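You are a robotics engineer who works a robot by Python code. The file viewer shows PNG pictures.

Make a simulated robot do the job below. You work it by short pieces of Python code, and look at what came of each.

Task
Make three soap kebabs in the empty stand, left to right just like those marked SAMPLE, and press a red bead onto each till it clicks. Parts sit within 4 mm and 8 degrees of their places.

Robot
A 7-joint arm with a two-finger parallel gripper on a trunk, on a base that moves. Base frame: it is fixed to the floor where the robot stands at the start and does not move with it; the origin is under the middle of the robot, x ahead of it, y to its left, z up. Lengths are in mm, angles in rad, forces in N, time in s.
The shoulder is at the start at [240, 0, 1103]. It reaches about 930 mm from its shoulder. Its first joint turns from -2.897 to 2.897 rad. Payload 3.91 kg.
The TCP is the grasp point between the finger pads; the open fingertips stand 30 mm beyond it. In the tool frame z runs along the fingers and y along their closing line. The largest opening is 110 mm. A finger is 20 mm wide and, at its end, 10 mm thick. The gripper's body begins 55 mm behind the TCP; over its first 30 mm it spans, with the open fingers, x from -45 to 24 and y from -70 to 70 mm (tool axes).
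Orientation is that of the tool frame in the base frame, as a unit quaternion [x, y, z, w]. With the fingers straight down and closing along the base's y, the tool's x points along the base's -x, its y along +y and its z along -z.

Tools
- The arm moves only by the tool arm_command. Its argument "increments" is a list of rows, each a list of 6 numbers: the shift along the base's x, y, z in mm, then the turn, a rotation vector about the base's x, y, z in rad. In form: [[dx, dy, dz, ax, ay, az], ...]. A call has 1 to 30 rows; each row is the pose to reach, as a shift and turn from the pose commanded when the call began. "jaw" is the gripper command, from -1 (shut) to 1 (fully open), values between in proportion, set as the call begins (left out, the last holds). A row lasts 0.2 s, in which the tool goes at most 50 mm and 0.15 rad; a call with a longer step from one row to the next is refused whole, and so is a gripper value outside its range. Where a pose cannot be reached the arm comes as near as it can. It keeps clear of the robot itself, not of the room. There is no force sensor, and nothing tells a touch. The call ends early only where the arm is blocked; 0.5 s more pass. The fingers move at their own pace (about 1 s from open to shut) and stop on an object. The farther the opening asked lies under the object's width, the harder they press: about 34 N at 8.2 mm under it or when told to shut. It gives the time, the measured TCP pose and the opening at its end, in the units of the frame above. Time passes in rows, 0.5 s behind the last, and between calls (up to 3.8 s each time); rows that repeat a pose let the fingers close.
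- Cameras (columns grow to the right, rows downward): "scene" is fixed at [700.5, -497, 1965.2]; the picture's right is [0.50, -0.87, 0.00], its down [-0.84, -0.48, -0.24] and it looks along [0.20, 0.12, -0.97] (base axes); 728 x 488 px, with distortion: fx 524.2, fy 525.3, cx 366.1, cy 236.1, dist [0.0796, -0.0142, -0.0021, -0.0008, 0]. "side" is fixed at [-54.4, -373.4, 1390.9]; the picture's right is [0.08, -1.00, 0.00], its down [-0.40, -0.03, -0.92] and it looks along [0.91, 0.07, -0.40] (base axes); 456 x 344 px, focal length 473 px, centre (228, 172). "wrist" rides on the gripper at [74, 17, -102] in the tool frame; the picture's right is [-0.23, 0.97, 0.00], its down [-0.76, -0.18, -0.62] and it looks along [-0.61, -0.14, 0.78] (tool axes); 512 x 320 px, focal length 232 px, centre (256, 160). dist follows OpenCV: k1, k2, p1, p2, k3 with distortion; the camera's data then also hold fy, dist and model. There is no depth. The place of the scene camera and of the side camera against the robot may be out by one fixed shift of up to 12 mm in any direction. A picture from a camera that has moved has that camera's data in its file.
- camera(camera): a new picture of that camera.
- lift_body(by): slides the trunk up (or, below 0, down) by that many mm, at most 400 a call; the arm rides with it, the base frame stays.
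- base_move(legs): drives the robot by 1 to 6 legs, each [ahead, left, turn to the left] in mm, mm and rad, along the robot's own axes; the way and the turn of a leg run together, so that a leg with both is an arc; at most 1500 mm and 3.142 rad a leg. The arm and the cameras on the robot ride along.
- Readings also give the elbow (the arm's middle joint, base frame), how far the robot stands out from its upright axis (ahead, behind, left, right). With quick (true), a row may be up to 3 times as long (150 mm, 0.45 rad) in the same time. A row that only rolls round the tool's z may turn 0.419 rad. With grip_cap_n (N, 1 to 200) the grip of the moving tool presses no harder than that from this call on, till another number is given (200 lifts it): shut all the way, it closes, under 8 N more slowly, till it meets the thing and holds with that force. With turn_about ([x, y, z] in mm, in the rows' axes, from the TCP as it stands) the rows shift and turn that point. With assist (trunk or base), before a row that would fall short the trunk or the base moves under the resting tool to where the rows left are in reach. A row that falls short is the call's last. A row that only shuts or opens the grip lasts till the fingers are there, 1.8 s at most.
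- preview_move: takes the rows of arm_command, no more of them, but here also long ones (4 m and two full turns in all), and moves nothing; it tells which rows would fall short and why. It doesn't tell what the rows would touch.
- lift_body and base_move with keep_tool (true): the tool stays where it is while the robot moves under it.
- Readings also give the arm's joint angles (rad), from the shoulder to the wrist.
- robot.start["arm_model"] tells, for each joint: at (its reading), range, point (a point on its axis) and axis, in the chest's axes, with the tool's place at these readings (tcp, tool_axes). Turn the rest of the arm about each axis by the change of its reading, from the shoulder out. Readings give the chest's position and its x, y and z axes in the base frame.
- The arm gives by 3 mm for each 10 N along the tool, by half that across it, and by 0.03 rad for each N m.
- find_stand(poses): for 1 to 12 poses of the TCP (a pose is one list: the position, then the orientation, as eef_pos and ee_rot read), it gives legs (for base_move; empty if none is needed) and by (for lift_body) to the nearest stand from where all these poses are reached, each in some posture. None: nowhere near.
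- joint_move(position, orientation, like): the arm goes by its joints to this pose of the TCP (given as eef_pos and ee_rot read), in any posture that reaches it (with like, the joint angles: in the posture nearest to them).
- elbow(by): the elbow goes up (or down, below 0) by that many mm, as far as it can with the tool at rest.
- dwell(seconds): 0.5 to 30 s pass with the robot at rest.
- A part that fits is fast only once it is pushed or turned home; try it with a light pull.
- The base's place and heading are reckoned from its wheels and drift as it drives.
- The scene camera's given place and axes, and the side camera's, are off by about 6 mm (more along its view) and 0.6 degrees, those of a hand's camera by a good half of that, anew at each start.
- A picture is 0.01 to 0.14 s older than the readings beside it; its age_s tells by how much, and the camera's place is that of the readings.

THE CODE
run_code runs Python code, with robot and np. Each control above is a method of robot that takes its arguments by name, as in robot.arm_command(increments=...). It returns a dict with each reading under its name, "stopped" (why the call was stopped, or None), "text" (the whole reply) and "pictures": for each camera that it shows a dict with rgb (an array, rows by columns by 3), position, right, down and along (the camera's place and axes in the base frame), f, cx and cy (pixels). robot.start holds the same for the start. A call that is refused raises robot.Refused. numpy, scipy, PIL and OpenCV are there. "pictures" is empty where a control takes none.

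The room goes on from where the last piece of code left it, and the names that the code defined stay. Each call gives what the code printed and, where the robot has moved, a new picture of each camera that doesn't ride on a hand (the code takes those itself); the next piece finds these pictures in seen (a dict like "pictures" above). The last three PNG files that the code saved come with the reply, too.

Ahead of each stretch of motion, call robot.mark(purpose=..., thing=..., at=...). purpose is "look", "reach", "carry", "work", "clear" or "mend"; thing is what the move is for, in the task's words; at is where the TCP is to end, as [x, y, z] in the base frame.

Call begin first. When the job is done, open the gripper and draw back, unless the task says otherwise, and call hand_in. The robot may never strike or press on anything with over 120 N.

Request:
begin()

```text
The code runs in /workdir/runs/start0.
clock: 0.0
eef_pos: [515.5, 131.5, 1123.0]
ee_rot: [0.0, 1.0, 0.001, 0.001]
width: 110.0
joint angles: [-1.52, 1.667, 0.906, 2.232, 1.047, 2.011, 2.278]
elbow: [286.6, 353.5, 1159.7]
trunk travel left (down, up): [-618.0, 65.0]
robot x, y, heading: [0.2, -1.2, 0.002]
stands out: [567.0, 340.0, 423.0, 340.0]
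chest position: [139.7, 1.1, 1103.0]
chest axes: [[1.0, 0.0, 0.0], [0.0, 1.0, 0.0], [0.0, 0.0, 1.0]]
at 0 s; pictures: scene, side
```

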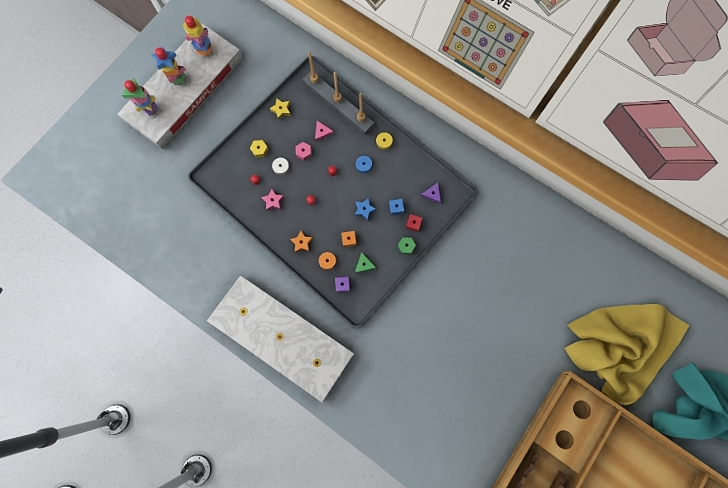

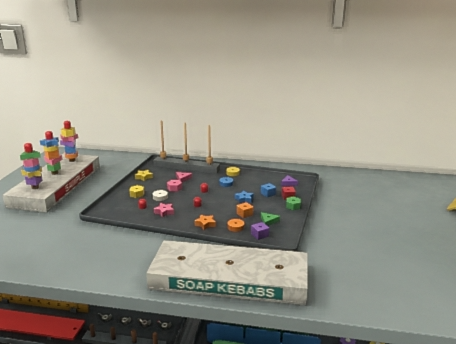

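```python
from PIL import Image
import cv2, json
st=robot.start
print({k:v for k,v in st.items() if k not in ('pictures','text')})
print(st['text'])
for k,p in st['pictures'].items():
    print(k,{a:b for a,b in p.items() if a!='rgb'},p['rgb'].shape)
def crop(img,box,s,name):
    im=Image.fromarray(np.asarray(img).astype(np.uint8)).crop(box)
    im=im.resize((int(im.width*s),int(im.height*s)),Image.LANCZOS); im.save(name)
sc=st['pictures']['scene'];sd=st['pictures']['side']
crop(sc['rgb'],(100,0,260,160),6,'a.png')
crop(sd['rgb'],(0,105,120,225),8,'b.png')
crop(sc['rgb'],(180,40,490,410),3,'c.png')
```

```text
{'stopped': None, 'clock': 0.0, 'eef_pos': [515.5, 131.5, 1123.0], 'ee_rot': [0.0, 1.0, 0.001, 0.001], 'width': 110.0, 'joint angles': [-1.52, 1.667, 0.906, 2.232, 1.047, 2.011, 2.278], 'elbow': [286.6, 353.5, 1159.7], 'trunk travel left (down, up)': [-618.0, 65.0], 'robot x, y, heading': [0.2, -1.2, 0.002], 'stands out': [567.0, 340.0, 423.0, 340.0], 'chest position': [139.7, 1.1, 1103.0], 'chest axes': [[1.0, 0.0, 0.0], [0.0, 1.0, 0.0], [0.0, 0.0, 1.0]], 'arm_model': {'at': [-1.52036, 1.66679, 0.90652, 2.2321, 1.0472, 2.00992, 2.27678], 'range': [[-2.86234, 2.86234], [-1.15192, 2.16421], [-2.56563, 2.56563], [0.03491, 2.56563], [-2.86234, 2.86234], [-2.00713, 2.00713], [-3.00197, 3.00197]], 'point': [[100.0, 0.0, 100.0], [100.0, 0.0, 0.0], [105.4, 107.4, 10.4], [145.7, 354.4, 56.2], [231.7, 300.6, 121.1], [375.5, 132.1, 225.3], [375.5, 132.1, 155.3]], 'axis': [[0.0, 0.0, -1.0], [0.9987, -0.0504, 0.0], [0.0502, 0.9941, 0.0959], [0.6196, 0.0443, -0.7837], [0.5873, -0.6885, 0.4254], [0.7608, 0.649, 0.0001], [0.0002, -0.0001, -1.0]], 'slides': [False, False, False, False, False, False, False], 'tcp': [375.6, 132.0, 20.3], 'tool_axes': [[-1.0, -0.0003, -0.0002], [-0.0003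, 1.0, -0.0001], [0.0002, -0.0001, -1.0]]}}
clock: 0.0
eef_pos: [515.5, 131.5, 1123.0]
ee_rot: [0.0, 1.0, 0.001, 0.001]
width: 110.0
joint angles: [-1.52, 1.667, 0.906, 2.232, 1.047, 2.011, 2.278]
elbow: [286.6, 353.5, 1159.7]
trunk travel left (down, up): [-618.0, 65.0]
robot x, y, heading: [0.2, -1.2, 0.002]
stands out: [567.0, 340.0, 423.0, 340.0]
chest position: [139.7, 1.1, 1103.0]
chest axes: [[1.0, 0.0, 0.0], [0.0, 1.0, 0.0], [0.0, 0.0, 1.0]]
scene {'position': array([ 700.5, -497. , 1965.2]), 'right': array([ 0.4988, -0.8667,  0.    ]), 'down': array([-0.8424, -0.4848, -0.2351]), 'along': array([ 0.2038,  0.1173, -0.972 ]), 'f': 524.2, 'cx': 366.1, 'cy': 236.1, 'fy': 525.3, 'dist': array([ 0.0796, -0.0142, -0.0021, -0.0008,  0.    ]), 'model': 'radial', 'age_s': 0.09} (488, 728, 3)
wrist {'position': array([ 441.4,  149.7, 1225.6]), 'right': array([2.257e-01, 9.742e-01, 3.000e-04]), 'down': array([ 0.7619, -0.1767,  0.6231]), 'along': array([ 0.6071, -0.1403, -0.7821]), 'f': 232.4, 'cx': 256.0, 'cy': 160.0, 'age_s': 0.103} (320, 512, 3)
side {'position': array([ -54.4, -373.4, 1390.9]), 'right': array([ 0.0789, -0.9969,  0.    ]), 'down': array([-0.3962, -0.0314, -0.9176]), 'along': array([ 0.9148,  0.0724, -0.3975]), 'f': 472.6, 'cx': 228.0, 'cy': 172.0, 'age_s': 0.097} (344, 456, 3)
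at 0 s; pictures: a.png, b.png, c.png
```

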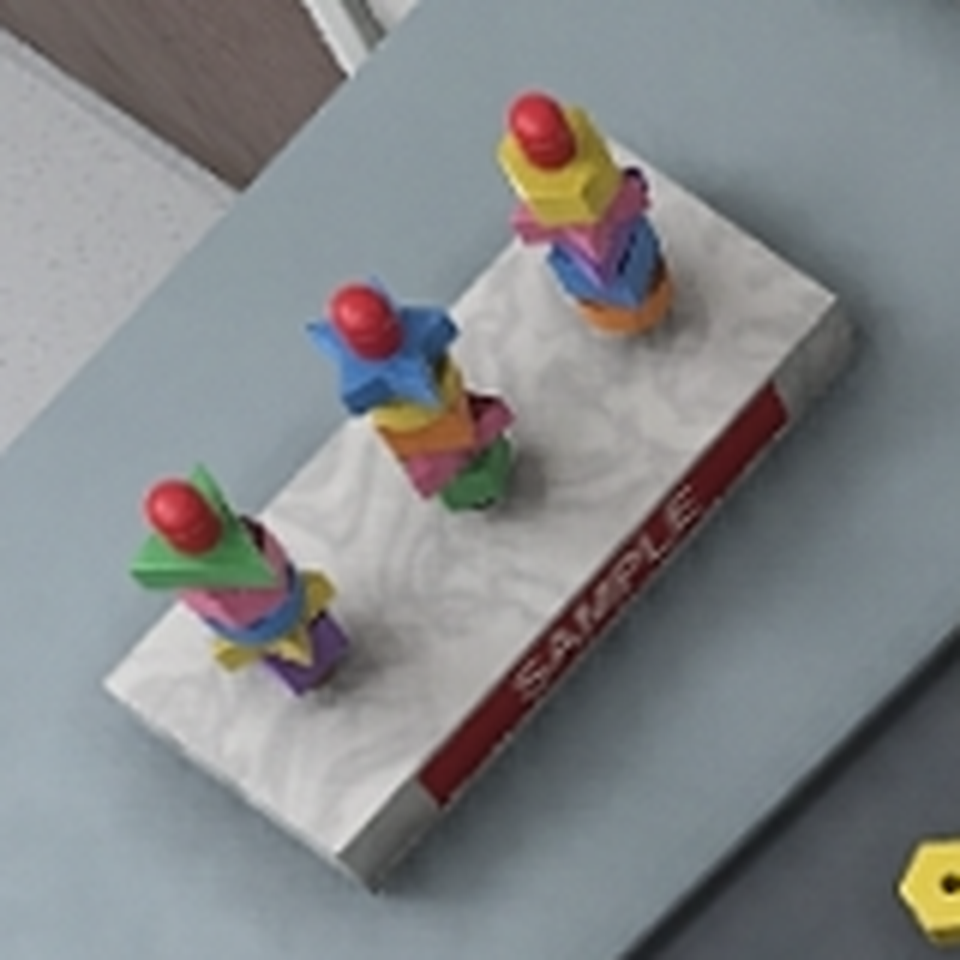

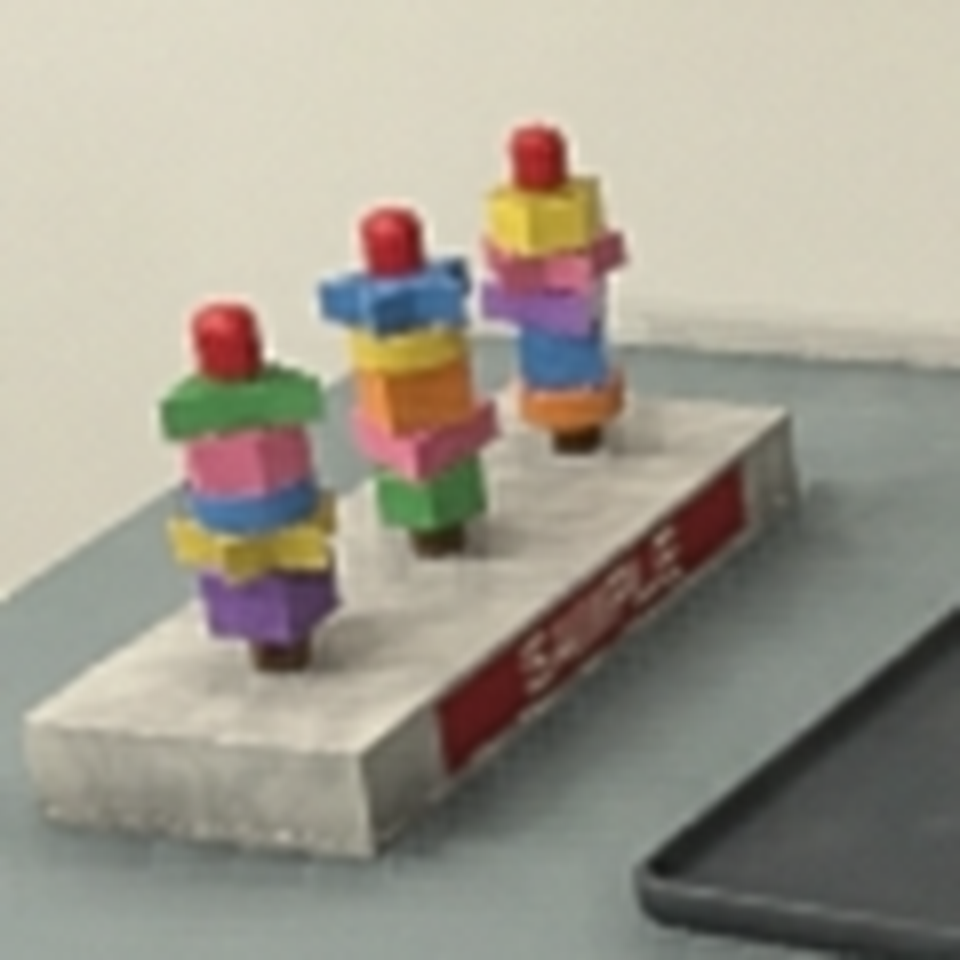

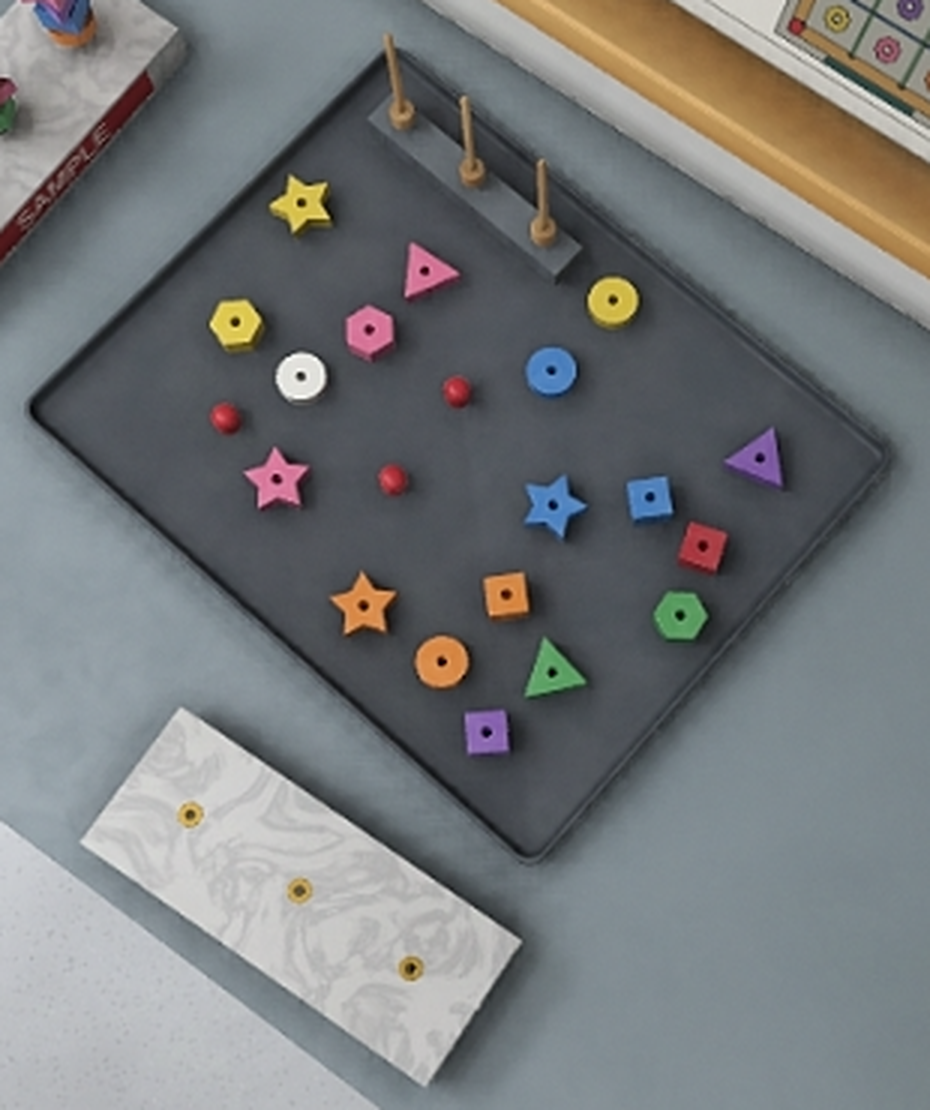

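```python
def avgpic(cam,n=6):
    ims=[]
    for i in range(n):
        r=robot.camera(camera=cam); p=r['pictures'][cam]; ims.append(p['rgb'].astype(float))
    p=dict(p); p['rgb']=np.mean(ims,0); return p
SC=avgpic('scene',8); SD=avgpic('side',8); W0=avgpic('wrist',2)
print(robot.camera(camera='wrist')['text'])
crop(W0['rgb'],(0,0,512,320),2,'a.png')
crop(SD['rgb'],(70,110,330,320),5,'b.png')
crop(SC['rgb'],(285,35,405,155),8,'c.png')
```

```text
taken
at 0 s; pictures: a.png, b.png, c.png
```

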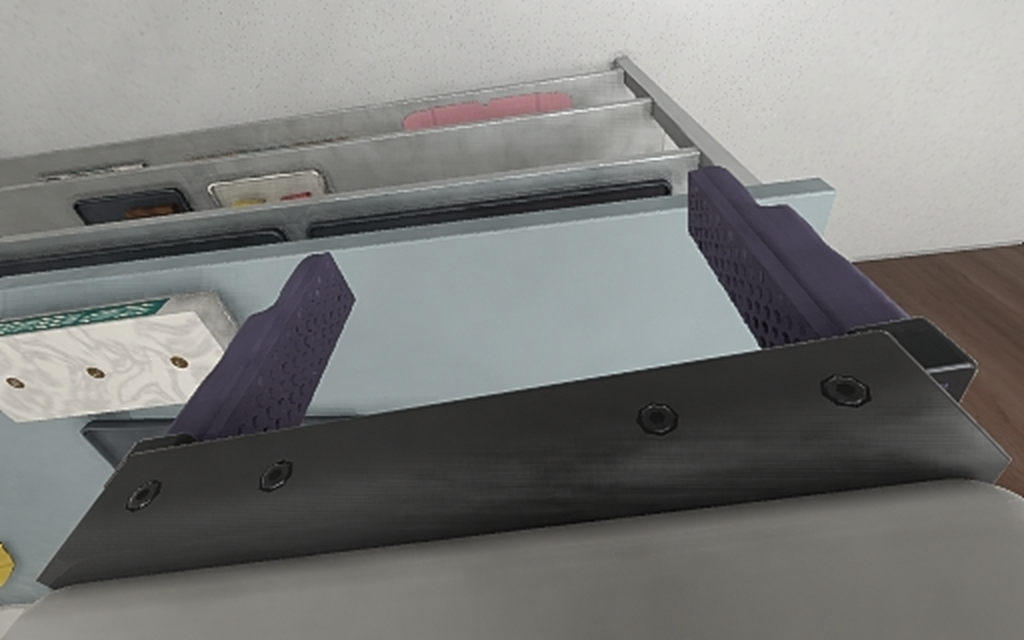

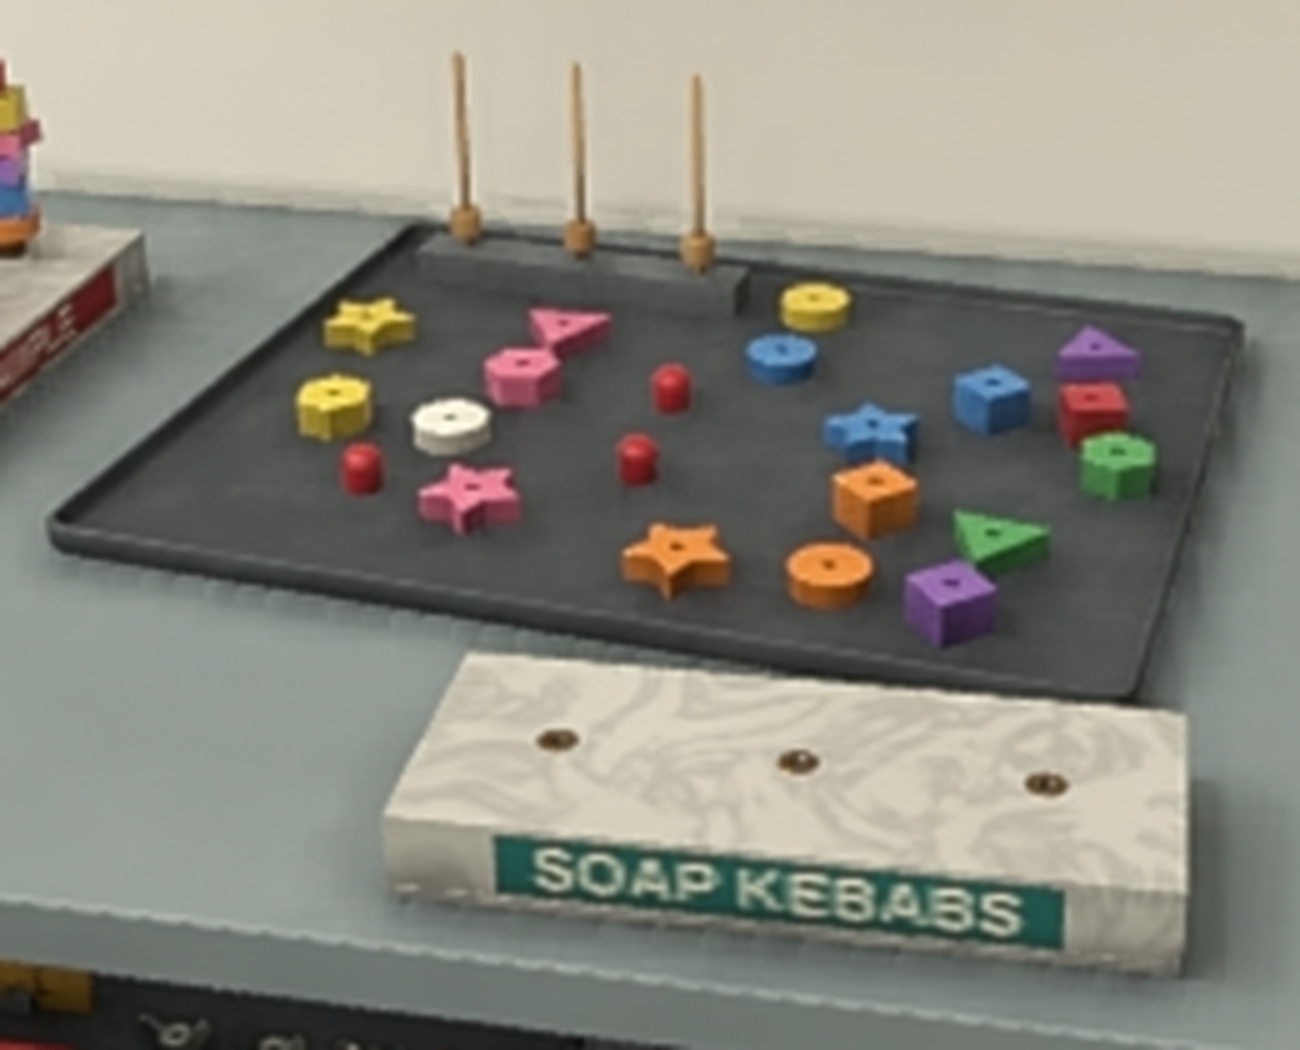

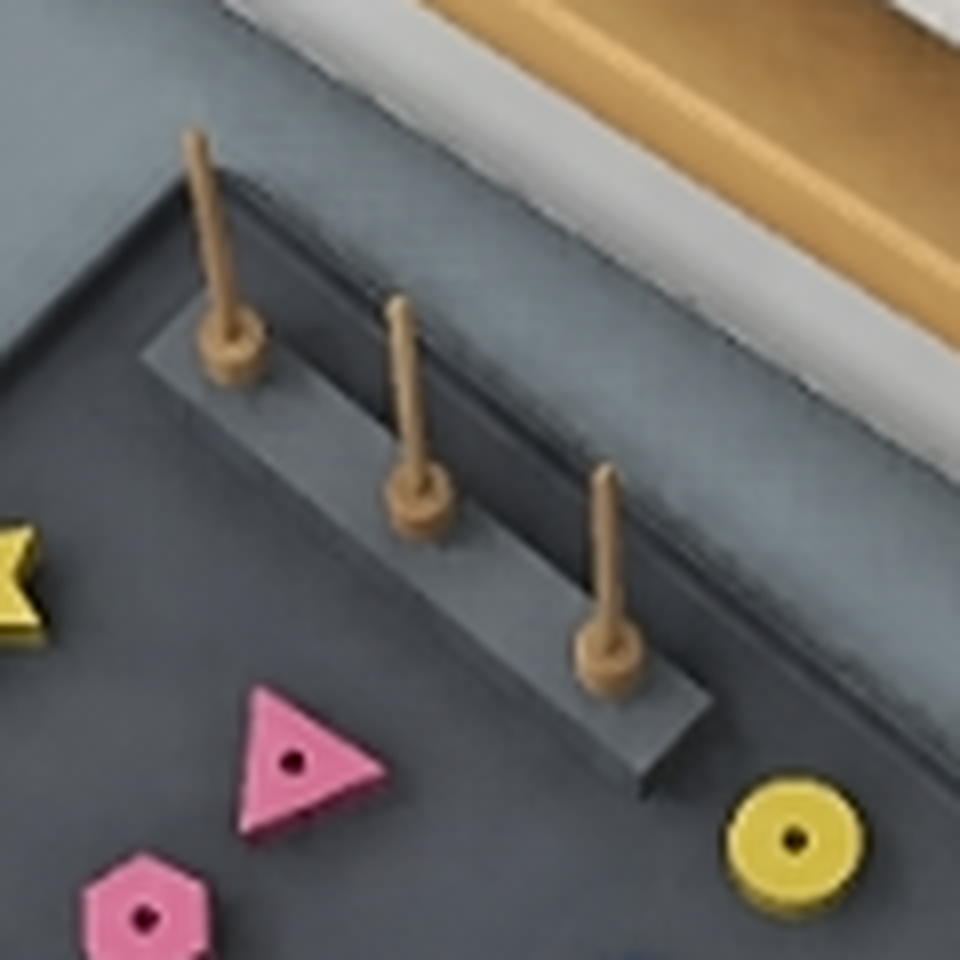

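```python
from scipy.spatial.transform import Rotation as Rot
from scipy.optimize import least_squares
def camR(p):
    M=np.array([p['right'],p['down'],p['along']],float)
    U,S,V=np.linalg.svd(M); return U@V
def proj(p,X):
    X=np.atleast_2d(np.array(X,float)); c=(X-p['position'])@camR(p).T
    x=c[:,0]/c[:,2]; y=c[:,1]/c[:,2]
    if 'dist' in p:
        k1,k2,p1,p2,k3=p['dist']; r2=x*x+y*y; g=1+k1*r2+k2*r2**2+k3*r2**3
        x,y=x*g+2*p1*x*y+p2*(r2+2*x*x), y*g+p1*(r2+2*y*y)+2*p2*x*y
    return np.stack([p['cx']+p['f']*x,p['cy']+p.get('fy',p['f'])*y],1)
def ray(p,uv):
    K=np.array([[p['f'],0,p['cx']],[0,p.get('fy',p['f']),p['cy']],[0,0,1]])
    n=cv2.undistortPoints(np.array(uv,float).reshape(-1,1,2),K,np.array(p.get('dist',np.zeros(5)))).reshape(-1,2)
    d=np.c_[n,np.ones(len(n))]@camR(p); return d/np.linalg.norm(d,axis=1)[:,None]
def onz(p,uv,z):
    d=ray(p,uv); return p['position']+d*((z-p['position'][2])/d[:,2])[:,None]
def tri(obs):
    A=np.zeros((3,3));b=np.zeros(3)
    for p,uv in obs:
        d=ray(p,uv)[0];M=np.eye(3)-np.outer(d,d);A+=M;b+=M@p['position']
    X=np.linalg.solve(A,b); return X,[np.round(proj(p,X)[0]-uv,2) for p,uv in obs]
# coordinates: pixel-edge convention (pixel i covers i..i+1)
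scn={'ystar':(301,203),'ptri':(424,271),'yhex':(235,322),'phex':(369,329),'wdisc':(301,376),'ydisc':(613,300),'bdisc':(551,371),'pstar':(276,479),'bstar':(553,505),'bcube':(650,497),'vtri':(760,457),'rcube':(703,546),'ghex':(680,615),'ocube':(506,595),'ostar':(363,606),'odisc':(441,661),'gtri':(552,672),'vcube':(486,732),'h0':(190,814),'h1':(299,890),'h2':(411,968)}
sdn={'ystar':(368,317),'ptri':(563,323),'yhex':(334,393),'phex':(522,362),'wdisc':(450,417),'ydisc':(814,298),'bdisc':(782,350),'pstar':(471,487),'bstar':(872,424),'bcube':(992,383),'vtri':(1095,347),'rcube':(1091,397),'ghex':(1118,451),'ocube':(876,481),'ostar':(676,547),'odisc':(829,565),'gtri':(994,533),'vcube':(952,582),'h0':(557,740),'h1':(798,761),'h2':(1046,784)}
def darkcent(img,uv,r=2.6):
    g=img.max(2); uv=np.array(uv,float)
    for it in range(5):
        yy,xx=np.mgrid[int(uv[1])-5:int(uv[1])+6,int(uv[0])-5:int(uv[0])+6]
        m=np.hypot(xx+.5-uv[0],yy+.5-uv[1])<=r
        v=g[yy,xx]; w=np.clip(np.percentile(v[m],75)-v,0,None)*m
        uv=np.array([(w*(xx+.5)).sum(),(w*(yy+.5)).sum()])/w.sum()
    return uv
OB={}
for k in scn:
    a=np.array(scn[k])/3+[180,40]; b=np.array(sdn[k])/5+[70,110]
    a2=darkcent(SC['rgb'],a)
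    OB[k]=(a2,b)
    X,e=tri([(SC,a2),(SD,b)]); print(k,np.round(a2-a,2),X.round(1),e)
sk_sc={'t0':(195,133),'t1':(399,299),'t2':(604,467),'c0':(232,338),'c1':(420,488),'c2':(610,647)}
sk_sd={'t0':(458,52),'t1':(576,63),'t2':(697,74),'c0':(465,211),'c1':(580,224),'c2':(698,237)}
for k in sk_sc:
    a=np.array(sk_sc[k])/8+[285,35]; b=np.array(sk_sd[k])/5+[70,110]; OB[k]=(a,b)
    X,e=tri([(SC,a),(SD,b)]); print(k,X.round(1),e)
for k,uv in {'h0':(179,362),'h1':(95,372),'h2':(15,383)}.items():
    uv=np.array(uv)/2
    print(k,tri([(SC,OB[k][0]),(SD,OB[k][1]),(W0,uv)]))
```

```text
ystar [ 0.21 -0.05] [1087.6  -54.5  883.2] [array([0.44, 0.25]), array([-0.39, -0.12])]
ptri [0.28 0.01] [1086.9 -161.1  883.4] [array([0.18, 0.11]), array([-0.16, -0.04])]
yhex [ 0.1 -0. ] [981.5 -64.3 888.5] [array([0.3 , 0.16]), array([-0.28, -0.09])]
phex [0.06 0.3 ] [1025.3 -150.9  888.3] [array([0.06, 0.04]), array([-0.06, -0.02])]
wdisc [-0.03  0.16] [ 971.3 -124.9  882.4] [array([0.06, 0.03]), array([-0.06, -0.02])]
ydisc [-0.02  0.04] [1137.7 -292.2  880.6] [array([0.04, 0.03]), array([-0.04, -0.01])]
bdisc [ 0.18 -0.19] [1067.4 -280.3  880.6] [array([0.06, 0.04]), array([-0.05, -0.01])]
pstar [0.24 0.11] [ 895.9 -151.3  884.1] [array([-0.14, -0.08]), array([0.14, 0.04])]
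bstar [-0.01  0.03] [ 978.6 -332.1  882.9] [array([-0.17, -0.11]), array([0.18, 0.04])]
bcube [0.09 0.11] [1016.6 -390.2  889.2] [array([-0.23, -0.16]), array([0.23, 0.04])]
vtri [-0.03  0.39] [1084.3 -444.   880.4] [array([-0.1 , -0.07]), array([0.1 , 0.01])]
rcube [-0.07 -0.  ] [1003.9 -439.4  889.4] [array([-0.44, -0.32]), array([0.47, 0.07])]
ghex [0.09 0.08] [ 952.8 -450.   885.9] [array([-0.31, -0.23]), array([0.35, 0.05])]
ocube [ 0.09 -0.15] [ 903.6 -337.4  890.9] [array([-0.21, -0.14]), array([0.22, 0.04])]
ostar [ 0.2  -0.03] [ 847.7 -252.9  883.8] [array([-0.43, -0.26]), array([0.47, 0.11])]
odisc [0.3  0.21] [ 841.4 -320.7  881.4] [array([-0.47, -0.31]), array([0.53, 0.11])]
gtri [0.12 0.14] [ 873.1 -391.9  883. ] [array([-0.41, -0.29]), array([0.47, 0.08])]
vcube [0.16 0.1 ] [ 813.  -374.2  891.7] [array([-0.49, -0.33]), array([0.57, 0.1 ])]
h0 [0.07 0.29] [ 665.8 -232.3  903.7] [array([-0.55, -0.3 ]), array([0.66, 0.16])]
h1 [0.21 0.34] [ 659.7 -321.5  903.4] [array([-0.75, -0.48]), array([0.96, 0.19])]
h2 [-0.11  0.22] [ 653.8 -410.6  902.5] [array([-0.83, -0.62]), array([1.14, 0.19])]
t0 [1177.9  -90.9 1004.5] [array([0.71, 0.43]), array([-0.56, -0.19])]
t1 [1164.6 -158.7 1004. ] [array([0.66, 0.42]), array([-0.55, -0.16])]
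t2 [1150.8 -226.5 1003.8] [array([0.67, 0.43]), array([-0.56, -0.15])]
c0 [1176.3  -91.   911.1] [array([0.23, 0.14]), array([-0.19, -0.06])]
c1 [1164.2 -158.4  910. ] [array([0.29, 0.18]), array([-0.25, -0.07])]
c2 [1149.6 -226.8  910. ] [array([0.17, 0.11]), array([-0.15, -0.04])]
h0 (array([ 667.92095217, -231.35394415,  902.44312686]), [array([-0.21, -1.41]), array([0.38, 0.07]), array([-1.2 , -0.81])])
h1 (array([ 661.77278444, -320.81897617,  902.00564703]), [array([-0.37, -1.53]), array([0.66, 0.2 ]), array([-1.24, -0.65])])
h2 (array([ 656.13895117, -410.18819595,  901.63248028]), [array([-0.34, -1.79]), array([ 0.86, -0.15]), array([-1.37, -1.  ])])
at 0 s; pictures: none, as the robot has not moved
```

```python
print('table edge',onz(SC,[(2,180),(200,331),(405,488)],866).round(0))
print('side edge',onz(SD,[(0,278),(70,289.5),(300,322),(455,339)],866).round(0))
print('back',onz(SC,[(262,1),(480,137),(727,300)],866).round(0), onz(SD,[(100,150),(330,165),(450,172)],866).round(0))
for z in (1330,1400,1450): print('shelf',z,onz(SC,[(287,1),(500,129),(727,275)],z).round(0))
for uv in [(72,20),(340,27),(72,0),(340,0)]:
    d=ray(SD,[uv])[0]; print(uv,[(SD['position']+d*(x-SD['position'][0])/d[0]).round(0) for x in (1050,1260)])
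am=st['arm_model']; q0=np.array(am['at']); RNG=np.array(am['range']); PT=np.array(am['point']); AX=np.array(am['axis']); AX/=np.linalg.norm(AX,axis=1)[:,None]
T0=np.array(am['tcp']); R0=np.array(am['tool_axes']).T
def fk(q,full=False):
    R=np.eye(3);t=np.zeros(3);pts=[];axs=[]
    for i in range(7):
        pts.append(R@PT[i]+t);axs.append(R@AX[i])
        Ri=Rot.from_rotvec(AX[i]*(q[i]-q0[i])).as_matrix()
        t=t+R@(PT[i]-Ri@PT[i]);R=R@Ri
    if full: return R@T0+t,R@R0,np.array(pts),np.array(axs)
    return R@T0+t,R@R0
for q4 in (0.035,0.3,0.6,1,2.2,2.4,2.565):
    q=q0.copy();q[3]=q4;p,R,pts,ax=fk(q,True);print(q4,np.linalg.norm(pts[5]-pts[1]).round(1))
print(fk(np.zeros(7),True))
crop(SD['rgb'],(0,0,456,344),2.5,'a.png')
```

```text
table edge [[ 649.  371.  866.]
 [ 588. -169.  866.]
 [ 540. -675.  866.]]
side edge [[ 631.  102.  866.]
 [ 608.  -40.  866.]
 [ 556. -442.  866.]
 [ 537. -677.  866.]]
back [[ 1303.   134.   866.]
 [ 1256.  -472.   866.]
 [ 1180. -1067.   866.]] [[1295.  135.  866.]
 [1228. -568.  866.]
 [1203. -896.  866.]]
shelf 1330 [[1066. -162. 1330.]
 [1044. -500. 1330.]
 [1006. -816. 1330.]]
shelf 1400 [[1026. -199. 1400.]
 [1006. -500. 1400.]
 [ 972. -781. 1400.]]
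shelf 1450 [[ 997. -225. 1450.]
 [ 979. -499. 1450.]
 [ 948. -756. 1450.]]
(72, 20) [array([1050.,   74., 1280.]), array([1260.,  159., 1259.])]
(340, 27) [array([1050., -535., 1270.]), array([1260., -566., 1246.])]
(72, 0) [array([1050.,   68., 1323.]), array([1260.,  152., 1310.])]
(340, 0) [array([1050., -530., 1326.]), array([1260., -559., 1313.])]
0.035 721.1
0.3 722.4
0.6 708.7
1 665.7
2.2 389.5
2.4 326.6
2.565 272.3
(array([ 1.00240191e+02, -2.02603777e-01, -9.24968688e+02]), array([[-1.00000002e+00, -1.85707450e-04,  2.16954010e-04],
       [-1.85690544e-04,  1.00000003e+00, -1.42878049e-05],
       [-2.16981362e-04, -1.42680953e-05, -1.00000000e+00]]), array([[ 1.00000000e+02,  0.00000000e+00,  1.00000000e+02],
       [ 1.00000000e+02,  0.00000000e+00,  0.00000000e+00],
       [ 1.00045222e+02,  1.99811913e-02, -1.08037390e+02],
       [ 1.35341647e+02, -6.42817457e-03, -3.59999473e+02],
       [ 1.00140736e+02, -5.56869857e-02, -4.75166063e+02],
       [ 1.00108315e+02, -1.19276941e-01, -7.19968688e+02],
       [ 1.00137912e+02, -1.14166581e-01, -7.89968681e+02]]), array([[ 0.00000000e+00,  0.00000000e+00, -1.00000000e+00],
       [ 1.34977151e-05, -1.00000000e+00,  0.00000000e+00],
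       [ 5.62633804e-05, -3.21009498e-05, -9.99999998e-01],
       [ 1.07600374e-04, -9.99999993e-01,  4.63869751e-05],
       [ 1.23576646e-04, -5.09237441e-05, -9.99999991e-01],
       [ 1.63758659e-04, -9.99999986e-01,  2.70632203e-05],
       [ 2.16954005e-04, -1.42878045e-05, -9.99999976e-01]]))
at 0 s; pictures: a.png
```

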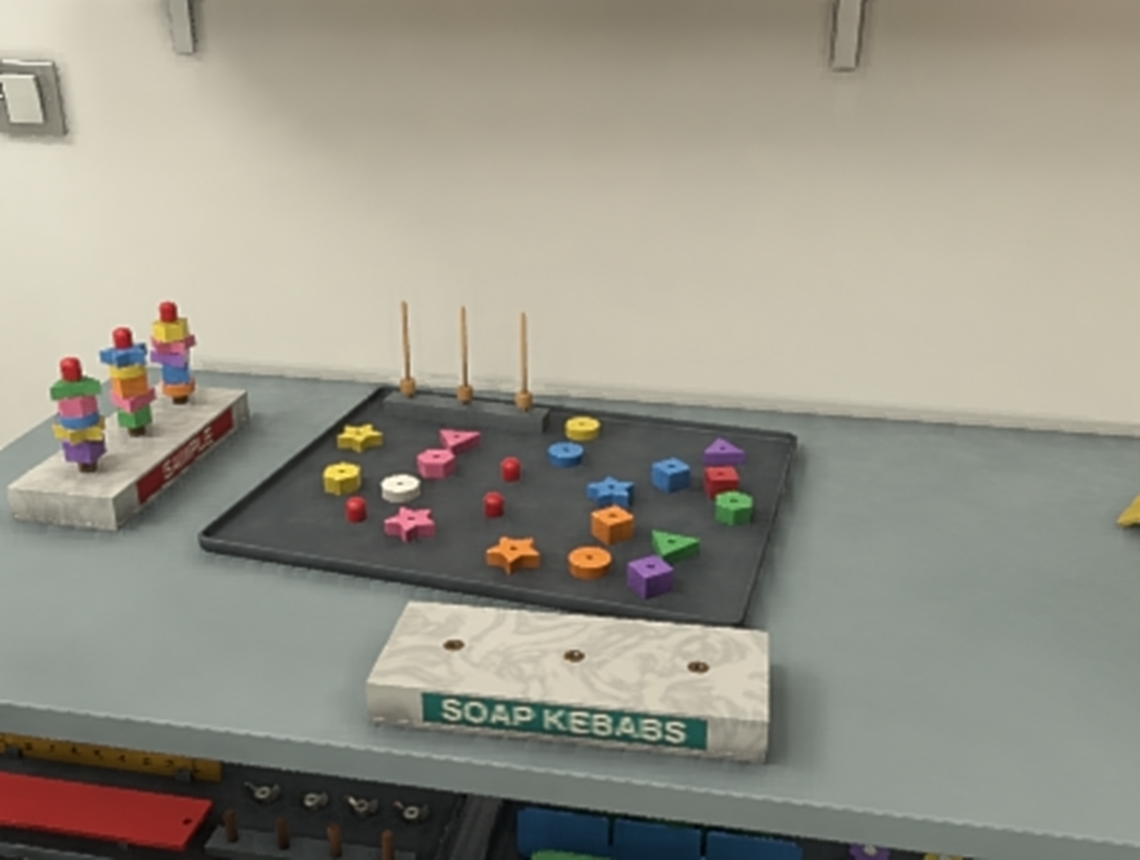

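```python
print(onz(SC,[(115,418),(195,470),(65,490),(0,290),(0,448),(48,436),(165,487)],0).round(0))
print('foot',onz(W0,[(311,31)],0).round(0), 'table corner',onz(W0,[(417,97),(0,146)],866).round(0))
for z in (100,200,300,400,500,600): print(z,onz(W0,[(310,35),(0,80),(325,50),(0,97),(349,77),(0,124)],z)[:,:2].round(0).tolist())
print(proj(SC,[[340,0,0],[240,-240,0],[340,-340,0],[340,0,300],[340,-340,300],[515,131,1123]]).round(0))
crop(SC['rgb'],(0,260,300,488),4,'a.png')
crop(SD['rgb'],(0,270,456,344),3,'b.png')
```

```text
[[ 112.  172.    0.]
 [ 109. -163.    0.]
 [-146.  176.    0.]
 [ 272.  793.    0.]
 [-145.  445.    0.]
 [ -41.  332.   -0.]
 [  18. -106.    0.]]
foot [[700. 354.   0.]] table corner [[ 652.  370.  866.]
 [ 578. -378.  866.]]
100 [[693.0, 332.0], [550.0, -1152.0], [769.0, 393.0], [621.0, -1229.0], [918.0, 500.0], [749.0, -1369.0]]
200 [[671.0, 316.0], [540.0, -1036.0], [740.0, 371.0], [605.0, -1107.0], [876.0, 469.0], [722.0, -1234.0]]
300 [[648.0, 300.0], [531.0, -920.0], [711.0, 350.0], [589.0, -984.0], [833.0, 438.0], [695.0, -1099.0]]
400 [[626.0, 283.0], [521.0, -805.0], [682.0, 328.0], [573.0, -862.0], [791.0, 407.0], [667.0, -964.0]]
500 [[604.0, 267.0], [511.0, -689.0], [653.0, 306.0], [557.0, -739.0], [749.0, 376.0], [640.0, -829.0]]
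600 [[581.0, 251.0], [502.0, -574.0], [623.0, 285.0], [541.0, -617.0], [706.0, 344.0], [613.0, -694.0]]
[[195. 383.]
 [236. 445.]
 [276. 433.]
 [163. 387.]
 [259. 447.]
 [-41. 267.]]
at 0 s; pictures: a.png, b.png
```

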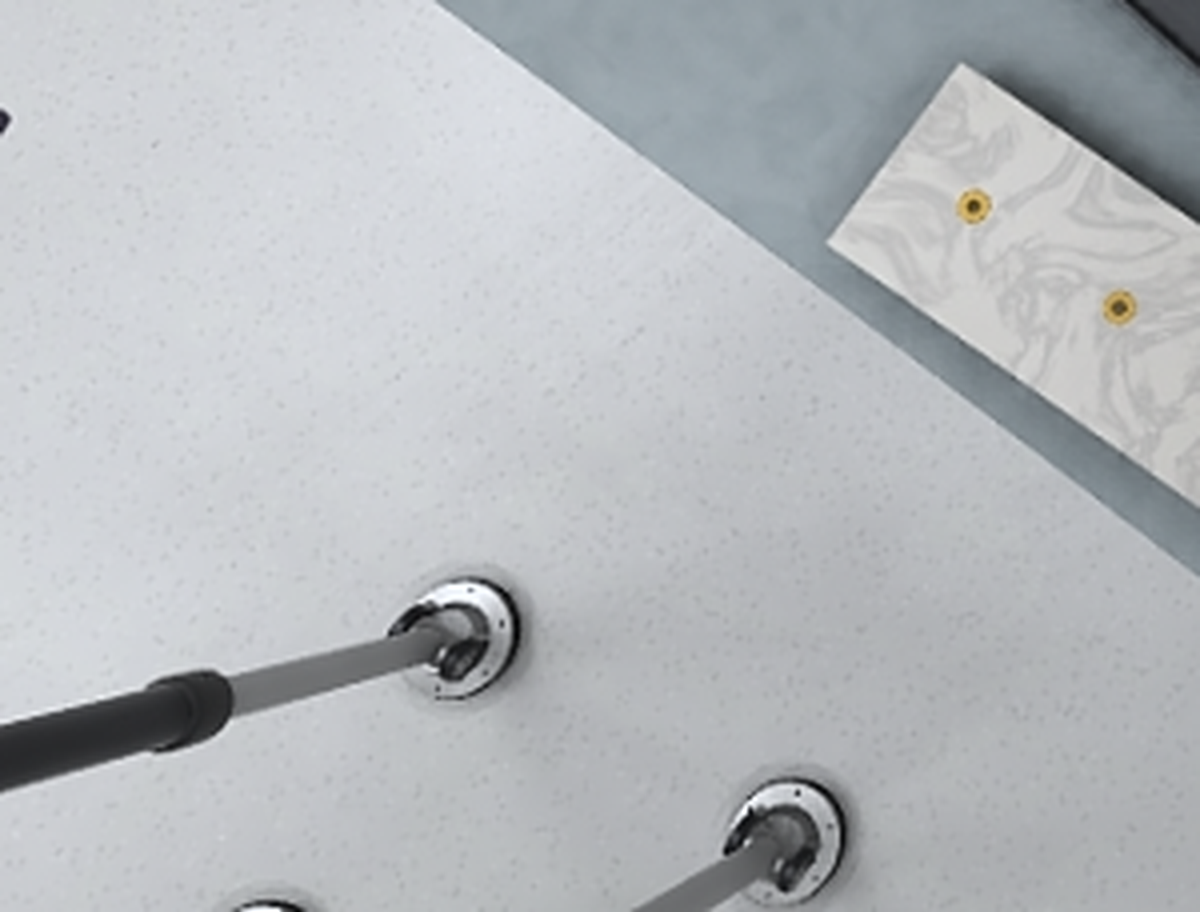

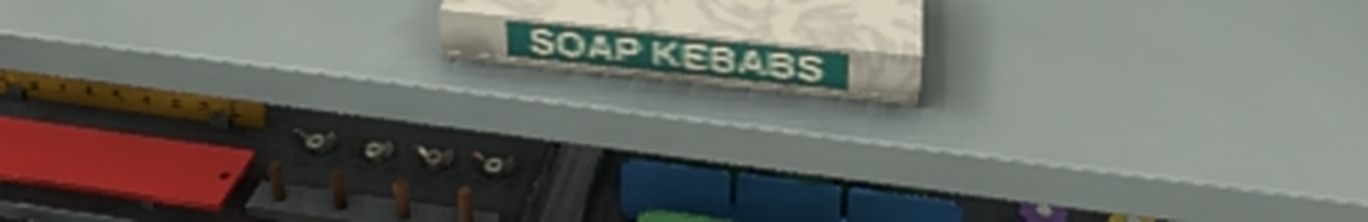

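```python
def Rz(a): return Rot.from_rotvec([0,0,a]).as_matrix()
def Ry(a): return Rot.from_rotvec([0,a,0]).as_matrix()
RD=np.diag([-1.,1,-1])
def Rt(yaw,tilt=0):
    "yaw: heading the wrist camera looks along (deg); tilt>0: fingers lean that way"
    return Rz(np.radians(yaw))@Ry(-np.radians(tilt))@RD
def ik(p,R,chest,hd,qi,ez=None):
    Rb=Rz(hd); pl=Rb.T@(np.array(p)-chest); Rl=Rb.T@R
    def f(q):
        a,B,pts,_=fk(q,True)
        r=np.r_[a-pl,200*Rot.from_matrix(B@Rl.T).as_rotvec(),0.3*(q-qi)]
        if ez is not None: r=np.r_[r,0.02*(pts[3][2]+chest[2]-ez)]
        return r
    s=least_squares(f,np.clip(qi,RNG[:,0]+1e-3,RNG[:,1]-1e-3),bounds=(RNG[:,0],RNG[:,1]))
    a,B,pts,_=fk(s.x,True)
    return s.x,np.linalg.norm(s.fun[:6]),Rb@pts[3]+chest
hd=-0.108
for S in ([485,10,1103],[485,10,1160]):
    S=np.array(S,float);chest=S-100*np.array([np.cos(hd),np.sin(hd),0]);q=q0.copy();print(S)
    for n,p,y,t in [('s0',(1178,-91,965),0,12),('h0',(666,-232,970),0,12),('h0v',(666,-232,950),0,0),('h0v',(666,-232,1080),0,0),('h0v',(666,-232,1080),-40,0),('h0v',(666,-232,1080),40,0),('s2',(1150,-227,965),-10,12),('h2',(654,-411,970),-10,12),('vtri',(1084,-444,900),-37,20),('ydisc',(1138,-292,900),-25,15),('bdisc',(1067,-280,900),-25,0),('ghex',(953,-450,900),-25,0),('bcube',(1017,-390,900),-25,0),('vcube',(813,-374,900),-25,0),('yhex',(981,-64,900),0,0)]:
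        q,e,el=ik(p,Rt(y,t),chest,hd,q,ez=1230); print(n,y,t,q.round(2),round(e,1),el.round(0))
```

```text
[ 485.   10. 1103.]
s0 0 12 [-0.38  1.97  2.14  1.03  1.04  1.17  2.54] 0.0 [ 819.   74. 1226.]
h0 0 12 [-0.38  1.92  1.42  2.52  1.41  1.5   0.88] 0.0 [ 819.   66. 1231.]
h0v 0 0 [-0.45  1.92  1.51  2.46  1.3   1.34  1.04] 0.0 [ 814.   89. 1230.]
h0v 0 0 [-0.45  1.89  1.1   2.32  1.02  1.67  1.06] 0.0 [ 813.   94. 1230.]
h0v -40 0 [-0.45  1.89  1.1   2.32  1.02  1.67  1.76] 0.0 [ 813.   94. 1230.]
h0v 40 0 [-0.45  1.89  1.11  2.32  1.02  1.67  0.36] 0.0 [ 813.   94. 1231.]
s2 -10 12 [-0.16  1.97  2.18  0.99  1.    1.17  2.55] 0.0 [ 825.   -2. 1226.]
h2 -10 12 [0.13 1.94 1.61 2.04 1.44 1.47 1.06] 0.0 [ 804. -103. 1231.]
vtri -37 20 [0.31 1.93 2.57 0.88 0.69 0.84 2.84] 0.0 [ 795. -148. 1202.]
ydisc -25 15 [0.06 1.99 2.57 0.99 0.67 0.89 2.83] 0.0 [ 818.  -67. 1223.]
bdisc -25 0 [0.   2.01 2.42 1.1  0.72 1.14 2.76] 0.0 [ 818.  -50. 1231.]
ghex -25 0 [0.35 2.01 2.47 1.06 0.67 1.14 2.48] 0.0 [ 779. -158. 1230.]
bcube -25 0 [0.27 2.   2.57 1.   0.57 1.14 2.67] 0.0 [ 793. -134. 1227.]
vcube -25 0 [-0.07  1.97  1.91  1.79  1.23  1.18  1.89] 0.0 [ 820.  -35. 1231.]
yhex 0 0 [-0.8   1.96  1.9   1.81  1.24  1.18  2.16] 0.0 [ 766.  199. 1230.]
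[ 485.   10. 1160.]
s0 0 12 [-0.44  1.8   1.96  1.05  1.31  1.19  2.47] 0.0 [ 830.   93. 1228.]
h0 0 12 [-0.33  1.77  1.59  2.55  1.63  1.54  0.81] 0.0 [ 837.   54. 1230.]
h0v 0 0 [-0.41  1.77  1.66  2.48  1.51  1.36  0.98] 0.0 [ 833.   80. 1230.]
h0v 0 0 [-0.41  1.73  1.21  2.4   1.19  1.69  1.  ] 0.0 [ 832.   85. 1230.]
h0v -40 0 [-0.41  1.73  1.21  2.4   1.2   1.69  1.69] 0.0 [ 832.   85. 1230.]
h0v 40 0 [-0.41  1.73  1.21  2.4   1.19  1.69  0.3 ] 0.0 [ 832.   85. 1230.]
s2 -10 12 [-0.21  1.8   1.99  1.01  1.28  1.19  2.47] 0.0 [ 840.   16. 1228.]
h2 -10 12 [0.15 1.78 1.67 2.05 1.61 1.5  1.01] 0.0 [ 818. -112. 1230.]
vtri -37 20 [0.29 1.82 2.5  0.85 0.82 0.8  2.8 ] 0.0 [ 805. -148. 1221.]
ydisc -25 15 [-0.    1.84  2.38  0.97  0.94  0.88  2.73] 0.0 [ 834.  -51. 1231.]
bdisc -25 0 [-0.07  1.83  2.22  1.09  1.    1.16  2.66] 0.0 [ 837.  -30. 1231.]
ghex -25 0 [0.27 1.83 2.25 1.05 0.97 1.16 2.37] 0.0 [ 804. -145. 1230.]
bcube -25 0 [0.18 1.83 2.31 0.98 0.89 1.16 2.56] 0.0 [ 817. -115. 1230.]
vcube -25 0 [-0.07  1.8   1.91  1.78  1.4   1.2   1.83] 0.0 [ 837.  -36. 1231.]
yhex 0 0 [-0.8   1.8   1.91  1.79  1.41  1.2   2.11] 0.0 [ 779.  209. 1230.]
at 0 s; pictures: none, as the robot has not moved
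```

```python
for a,b in [((176,503),(226,315)),((358,306),(391,218)),((535,114),(538,134))]:
    print(tri([(SC,np.array(a)/6+[100,0]),(SD,np.array(b)/8+[0,105])]))
for a,b in [((104,684),(25,718)),((337,853),(362,752)),((836,297),(790,405))]:
    print('samp corner',tri([(SC,np.array(a)/6+[100,0]),(SD,np.array(b)/8+[0,105])]))
for a,b in [((181,707),(468,654)),((80,841),(385,816)),((426,1086),(1187,892)),((522,942),(1187,714))]:
    print('stand corner',tri([(SC,np.array(a)/3+[180,40]),(SD,np.array(b)/5+[70,110])]))
for a,b in [((225,416),(362,452)),((393,478),(637,443)),((456,390),(671,373))]:
    print('bead',tri([(SC,np.array(a)/3+[180,40]),(SD,np.array(b)/5+[70,110])]))
```

```text
(array([ 933.27063796,  169.06725628, 1016.06924085]), [array([0.78, 0.34]), array([-0.61, -0.26])])
(array([1021.90020578,  159.0675086 , 1016.14513355]), [array([0.88, 0.42]), array([-0.67, -0.28])])
(array([1110.90710509,  148.40432277, 1016.02670819]), [array([1.09, 0.58]), array([-0.8 , -0.34])])
samp corner (array([889.16115024, 227.45563117, 905.81952612]), [array([0.7 , 0.28]), array([-0.6 , -0.23])])
samp corner (array([877.4858258 , 121.2808467 , 904.81724311]), [array([0.69, 0.29]), array([-0.62, -0.22])])
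samp corner (array([1152.66864723,   88.74084618,  904.73328579]), [array([0.65, 0.36]), array([-0.53, -0.19])])
stand corner (array([ 723.51920289, -187.07076887,  902.55005756]), [array([-0.4 , -0.21]), array([0.45, 0.12])])
stand corner (array([ 615.62609692, -179.63053961,  903.33285262]), [array([-0.17, -0.08]), array([0.21, 0.05])])
stand corner (array([ 596.87033095, -456.48407616,  901.63012809]), [array([-0.98, -0.82]), array([1.48, 0.22])])
stand corner (array([ 704.7329362 , -464.66001395,  901.42784836]), [array([-1.04, -0.83]), array([1.4, 0.2])])
bead (array([916.63781737, -95.70119468, 889.44181219]), [array([-0.18, -0.09]), array([0.17, 0.05])])
bead (array([ 937.42790449, -223.26213647,  888.6817393 ]), [array([-0.4 , -0.24]), array([0.4, 0.1])])
bead (array([1017.11662921, -228.85216488,  888.59288816]), [array([-0.16, -0.1 ]), array([0.15, 0.04])])
at 0 s; pictures: none, as the robot has not moved
```

```python
LOG=[]
def show(r): print({k:r[k] for k in ('stopped','clock','eef_pos','ee_rot','width','joint angles','elbow','chest position')})
robot.mark(purpose='reach',thing='skewers on the tray',at=[773,111,1123])
r=robot.base_move(legs=[[243,50,-0.110]]); print(r['text']); last=r
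def wpic(name=None,n=3):
    p=avgpic('wrist',n); p['tcp']=np.array(last['eef_pos'],float); p['Rt']=Rot.from_quat(last['ee_rot']).as_matrix(); p['width']=last['width']; p['name']=name; LOG.append(p); return p
W1=wpic('w1')
crop(W1['rgb'],(0,0,512,320),2.5,'a.png')
print({k:v for k,v in W1.items() if k!='rgb'})
```

```text
clock: 2.2
eef_pos: [773.2, 107.6, 1122.7]
ee_rot: [0.058, 0.998, -0.001, 0.001]
width: 110.0
joint angles: [-1.52, 1.667, 0.906, 2.232, 1.047, 2.011, 2.278]
elbow: [573.6, 354.6, 1157.7]
trunk travel left (down, up): [-618.0, 65.0]
robot x, y, heading: [245.6, 32.1, -0.118]
stands out: [567.0, 340.0, 423.0, 340.0]
chest position: [384.9, 19.6, 1103.7]
chest axes: [[0.9933, -0.1159, -0.0002], [0.1159, 0.9933, 0.0], [0.0002, 0.0, 1.0]]
{'position': array([ 702. ,  132.7, 1225.9]), 'right': array([ 3.371e-01,  9.415e-01, -1.000e-04]), 'down': array([ 0.7358, -0.2633,  0.6239]), 'along': array([ 0.5874, -0.2103, -0.7815]), 'f': 232.4, 'cx': 256.0, 'cy': 160.0, 'age_s': 0.108, 'tcp': array([ 773.2,  107.6, 1122.7]), 'Rt': array([[-0.99326576,  0.11584298,  0.00188119],
       [ 0.11583898,  0.99326576, -0.00211333],
       [-0.00211333, -0.00188119, -0.999996  ]]), 'width': 110.0, 'name': 'w1'}
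at 2 s; pictures: scene, side, a.png
```

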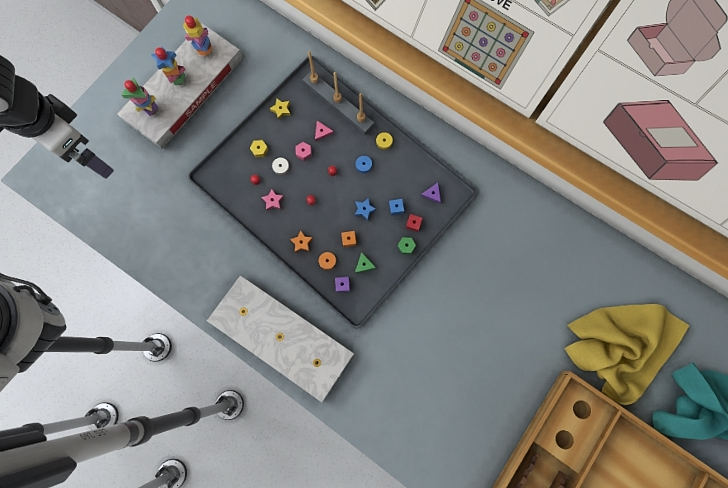

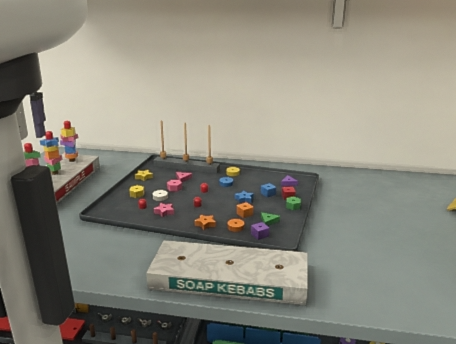

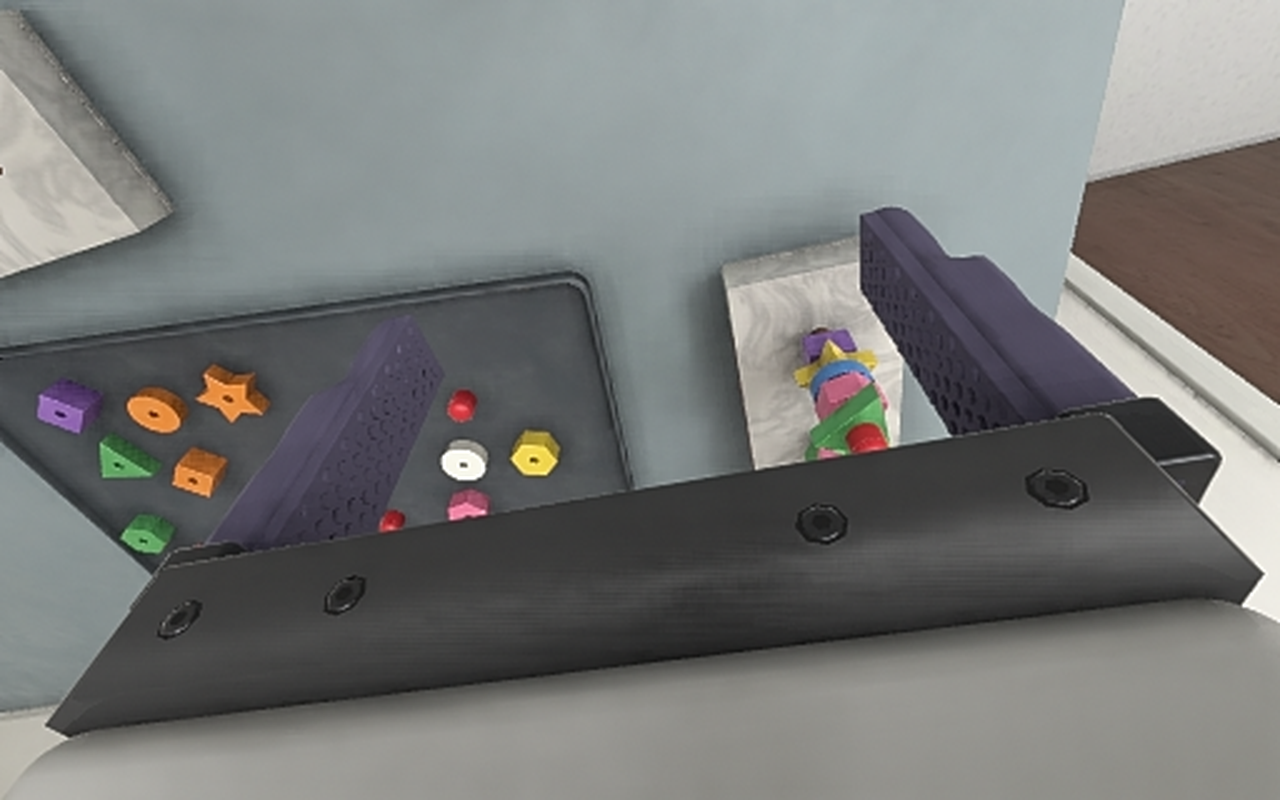

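```python
from scipy.spatial.transform import Slerp
def meas(): return np.array(last['eef_pos'],float),Rot.from_quat(last['ee_rot']).as_matrix()
CMD=list(meas())
def jaw(w): return float(np.clip(w/55.-1,-1,1))
def mkrows(start,wps,v=42.,blend=25.,acc=16.,vend=None,wmax=0.125):
    "wps: list of (p,R); corners rounded; speed v mm/row with ease in and out"
    P=[np.array(start[0],float)]+[np.array(w[0],float) for w in wps]
    Rs=Rot.from_matrix(np.array([start[1]]+[w[1] for w in wps]))
    L=[max(np.linalg.norm(P[i+1]-P[i]),(Rs[i+1]*Rs[i].inv()).magnitude()*v/wmax,1e-3) for i in range(len(wps))]
    S=np.r_[0,np.cumsum(L)]; s=np.linspace(0,S[-1],max(int(S[-1]*2),20))
    rv=(Rs*Rs[0].inv()).as_rotvec()
    Y=np.c_[np.array(P)-P[0],rv]
    D=np.stack([np.interp(s,S,Y[:,k]) for k in range(6)],1)
    for i in range(1,len(wps)):
        b=blend[i-1] if hasattr(blend,'__len__') else blend
        b=min(b,L[i-1]*.5,L[i]*.5)
        if b<=0: continue
        A=Y[i]+(Y[i-1]-Y[i])*b/L[i-1]; C=Y[i]+(Y[i+1]-Y[i])*b/L[i]
        m=np.abs(s-S[i])<=b; t=((s[m]-S[i]+b)/(2*b))[:,None]
        D[m]=(1-t)**2*A+2*t*(1-t)*Y[i]+t**2*C
    vv=np.minimum(v,np.minimum(np.sqrt(2*acc*s+9),np.sqrt(2*acc*(S[-1]-s)*(1 if vend is None else vend)+4)))
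    T=np.r_[0,np.cumsum(np.diff(s)/(.5*(vv[1:]+vv[:-1])))]
    n=max(1,int(np.ceil(T[-1]))); si=np.interp(np.arange(1,n+1)*T[-1]/n,T,s)
    return np.stack([np.interp(si,s,D[:,k]) for k in range(6)],1)
def send(rows,**kw):
    global last,CMD
    rows=np.array(rows,float)
    r=robot.arm_command(increments=rows.round(5).tolist(),**kw); last=r
    CMD=[CMD[0]+rows[-1,:3],Rot.from_rotvec(rows[-1,3:]).as_matrix()@CMD[1]]
    p,R=meas()
    print('t',r['clock'],'pos',p,'err',(p-CMD[0]).round(1),np.degrees(Rot.from_matrix(R@CMD[1].T).as_rotvec()).round(2),'w',r['width'],'q',np.round(r['joint angles'],2),'elb',np.round(r['elbow']),'cz',r['chest position'][2],'STOP '+str(r['stopped']) if r['stopped'] else '')
    return r
def go(wps,w=None,preview=False,hold=0,kw={},**k):
    rows=mkrows(CMD,wps,**k)
    if hold: rows=np.vstack([rows]+[rows[-1:]]*hold)
    if preview: print(len(rows),robot.preview_move(increments=rows.round(5).tolist())['text']); return
    a=dict(kw)
    if w is not None: a['jaw']=jaw(w)
    return send(rows,**a)
go([((960,5,1110),Rt(0,4)),((1165,-91,1050),Rt(0,10)),((1178,-91,965),Rt(0,10))],preview=True)
robot.mark(purpose='reach',thing='first skewer',at=[1178,-91,965])
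r=go([((960,8,1105),Rt(0,4))],w=40); print(r['text'])
W2=wpic('w2')
crop(W2['rgb'],(0,0,512,320),2.5,'a.png')
```

```text
16 every row is in reach
t 4.2 pos [ 961.1    7.5 1105.3] err [ 1.1 -0.5  0.3] [ 0.23  0.22 -0.11] w 40.3 q [-1.08  1.92  1.3   1.78  1.22  1.71  2.25] elb [ 706.  261. 1234.] cz 1101.5 
clock: 4.2
eef_pos: [961.1, 7.5, 1105.3]
ee_rot: [0.001, 0.999, 0.002, 0.033]
width: 40.3
joint angles: [-1.079, 1.918, 1.299, 1.784, 1.223, 1.709, 2.246]
elbow: [706.1, 261.2, 1234.1]
joints allow a turn about the tool's z of: [0.698, -5.236]
trunk travel left (down, up): [-618.0, 65.0]
robot x, y, heading: [246.1, 32.2, -0.118]
stands out: [756.0, 340.0, 352.0, 340.0]
chest position: [385.7, 18.2, 1101.5]
chest axes: [[0.9933, -0.1159, 0.0001], [0.1159, 0.9933, 0.0], [-0.0001, 0.0, 1.0]]
at 4 s; pictures: scene, side, a.png
```

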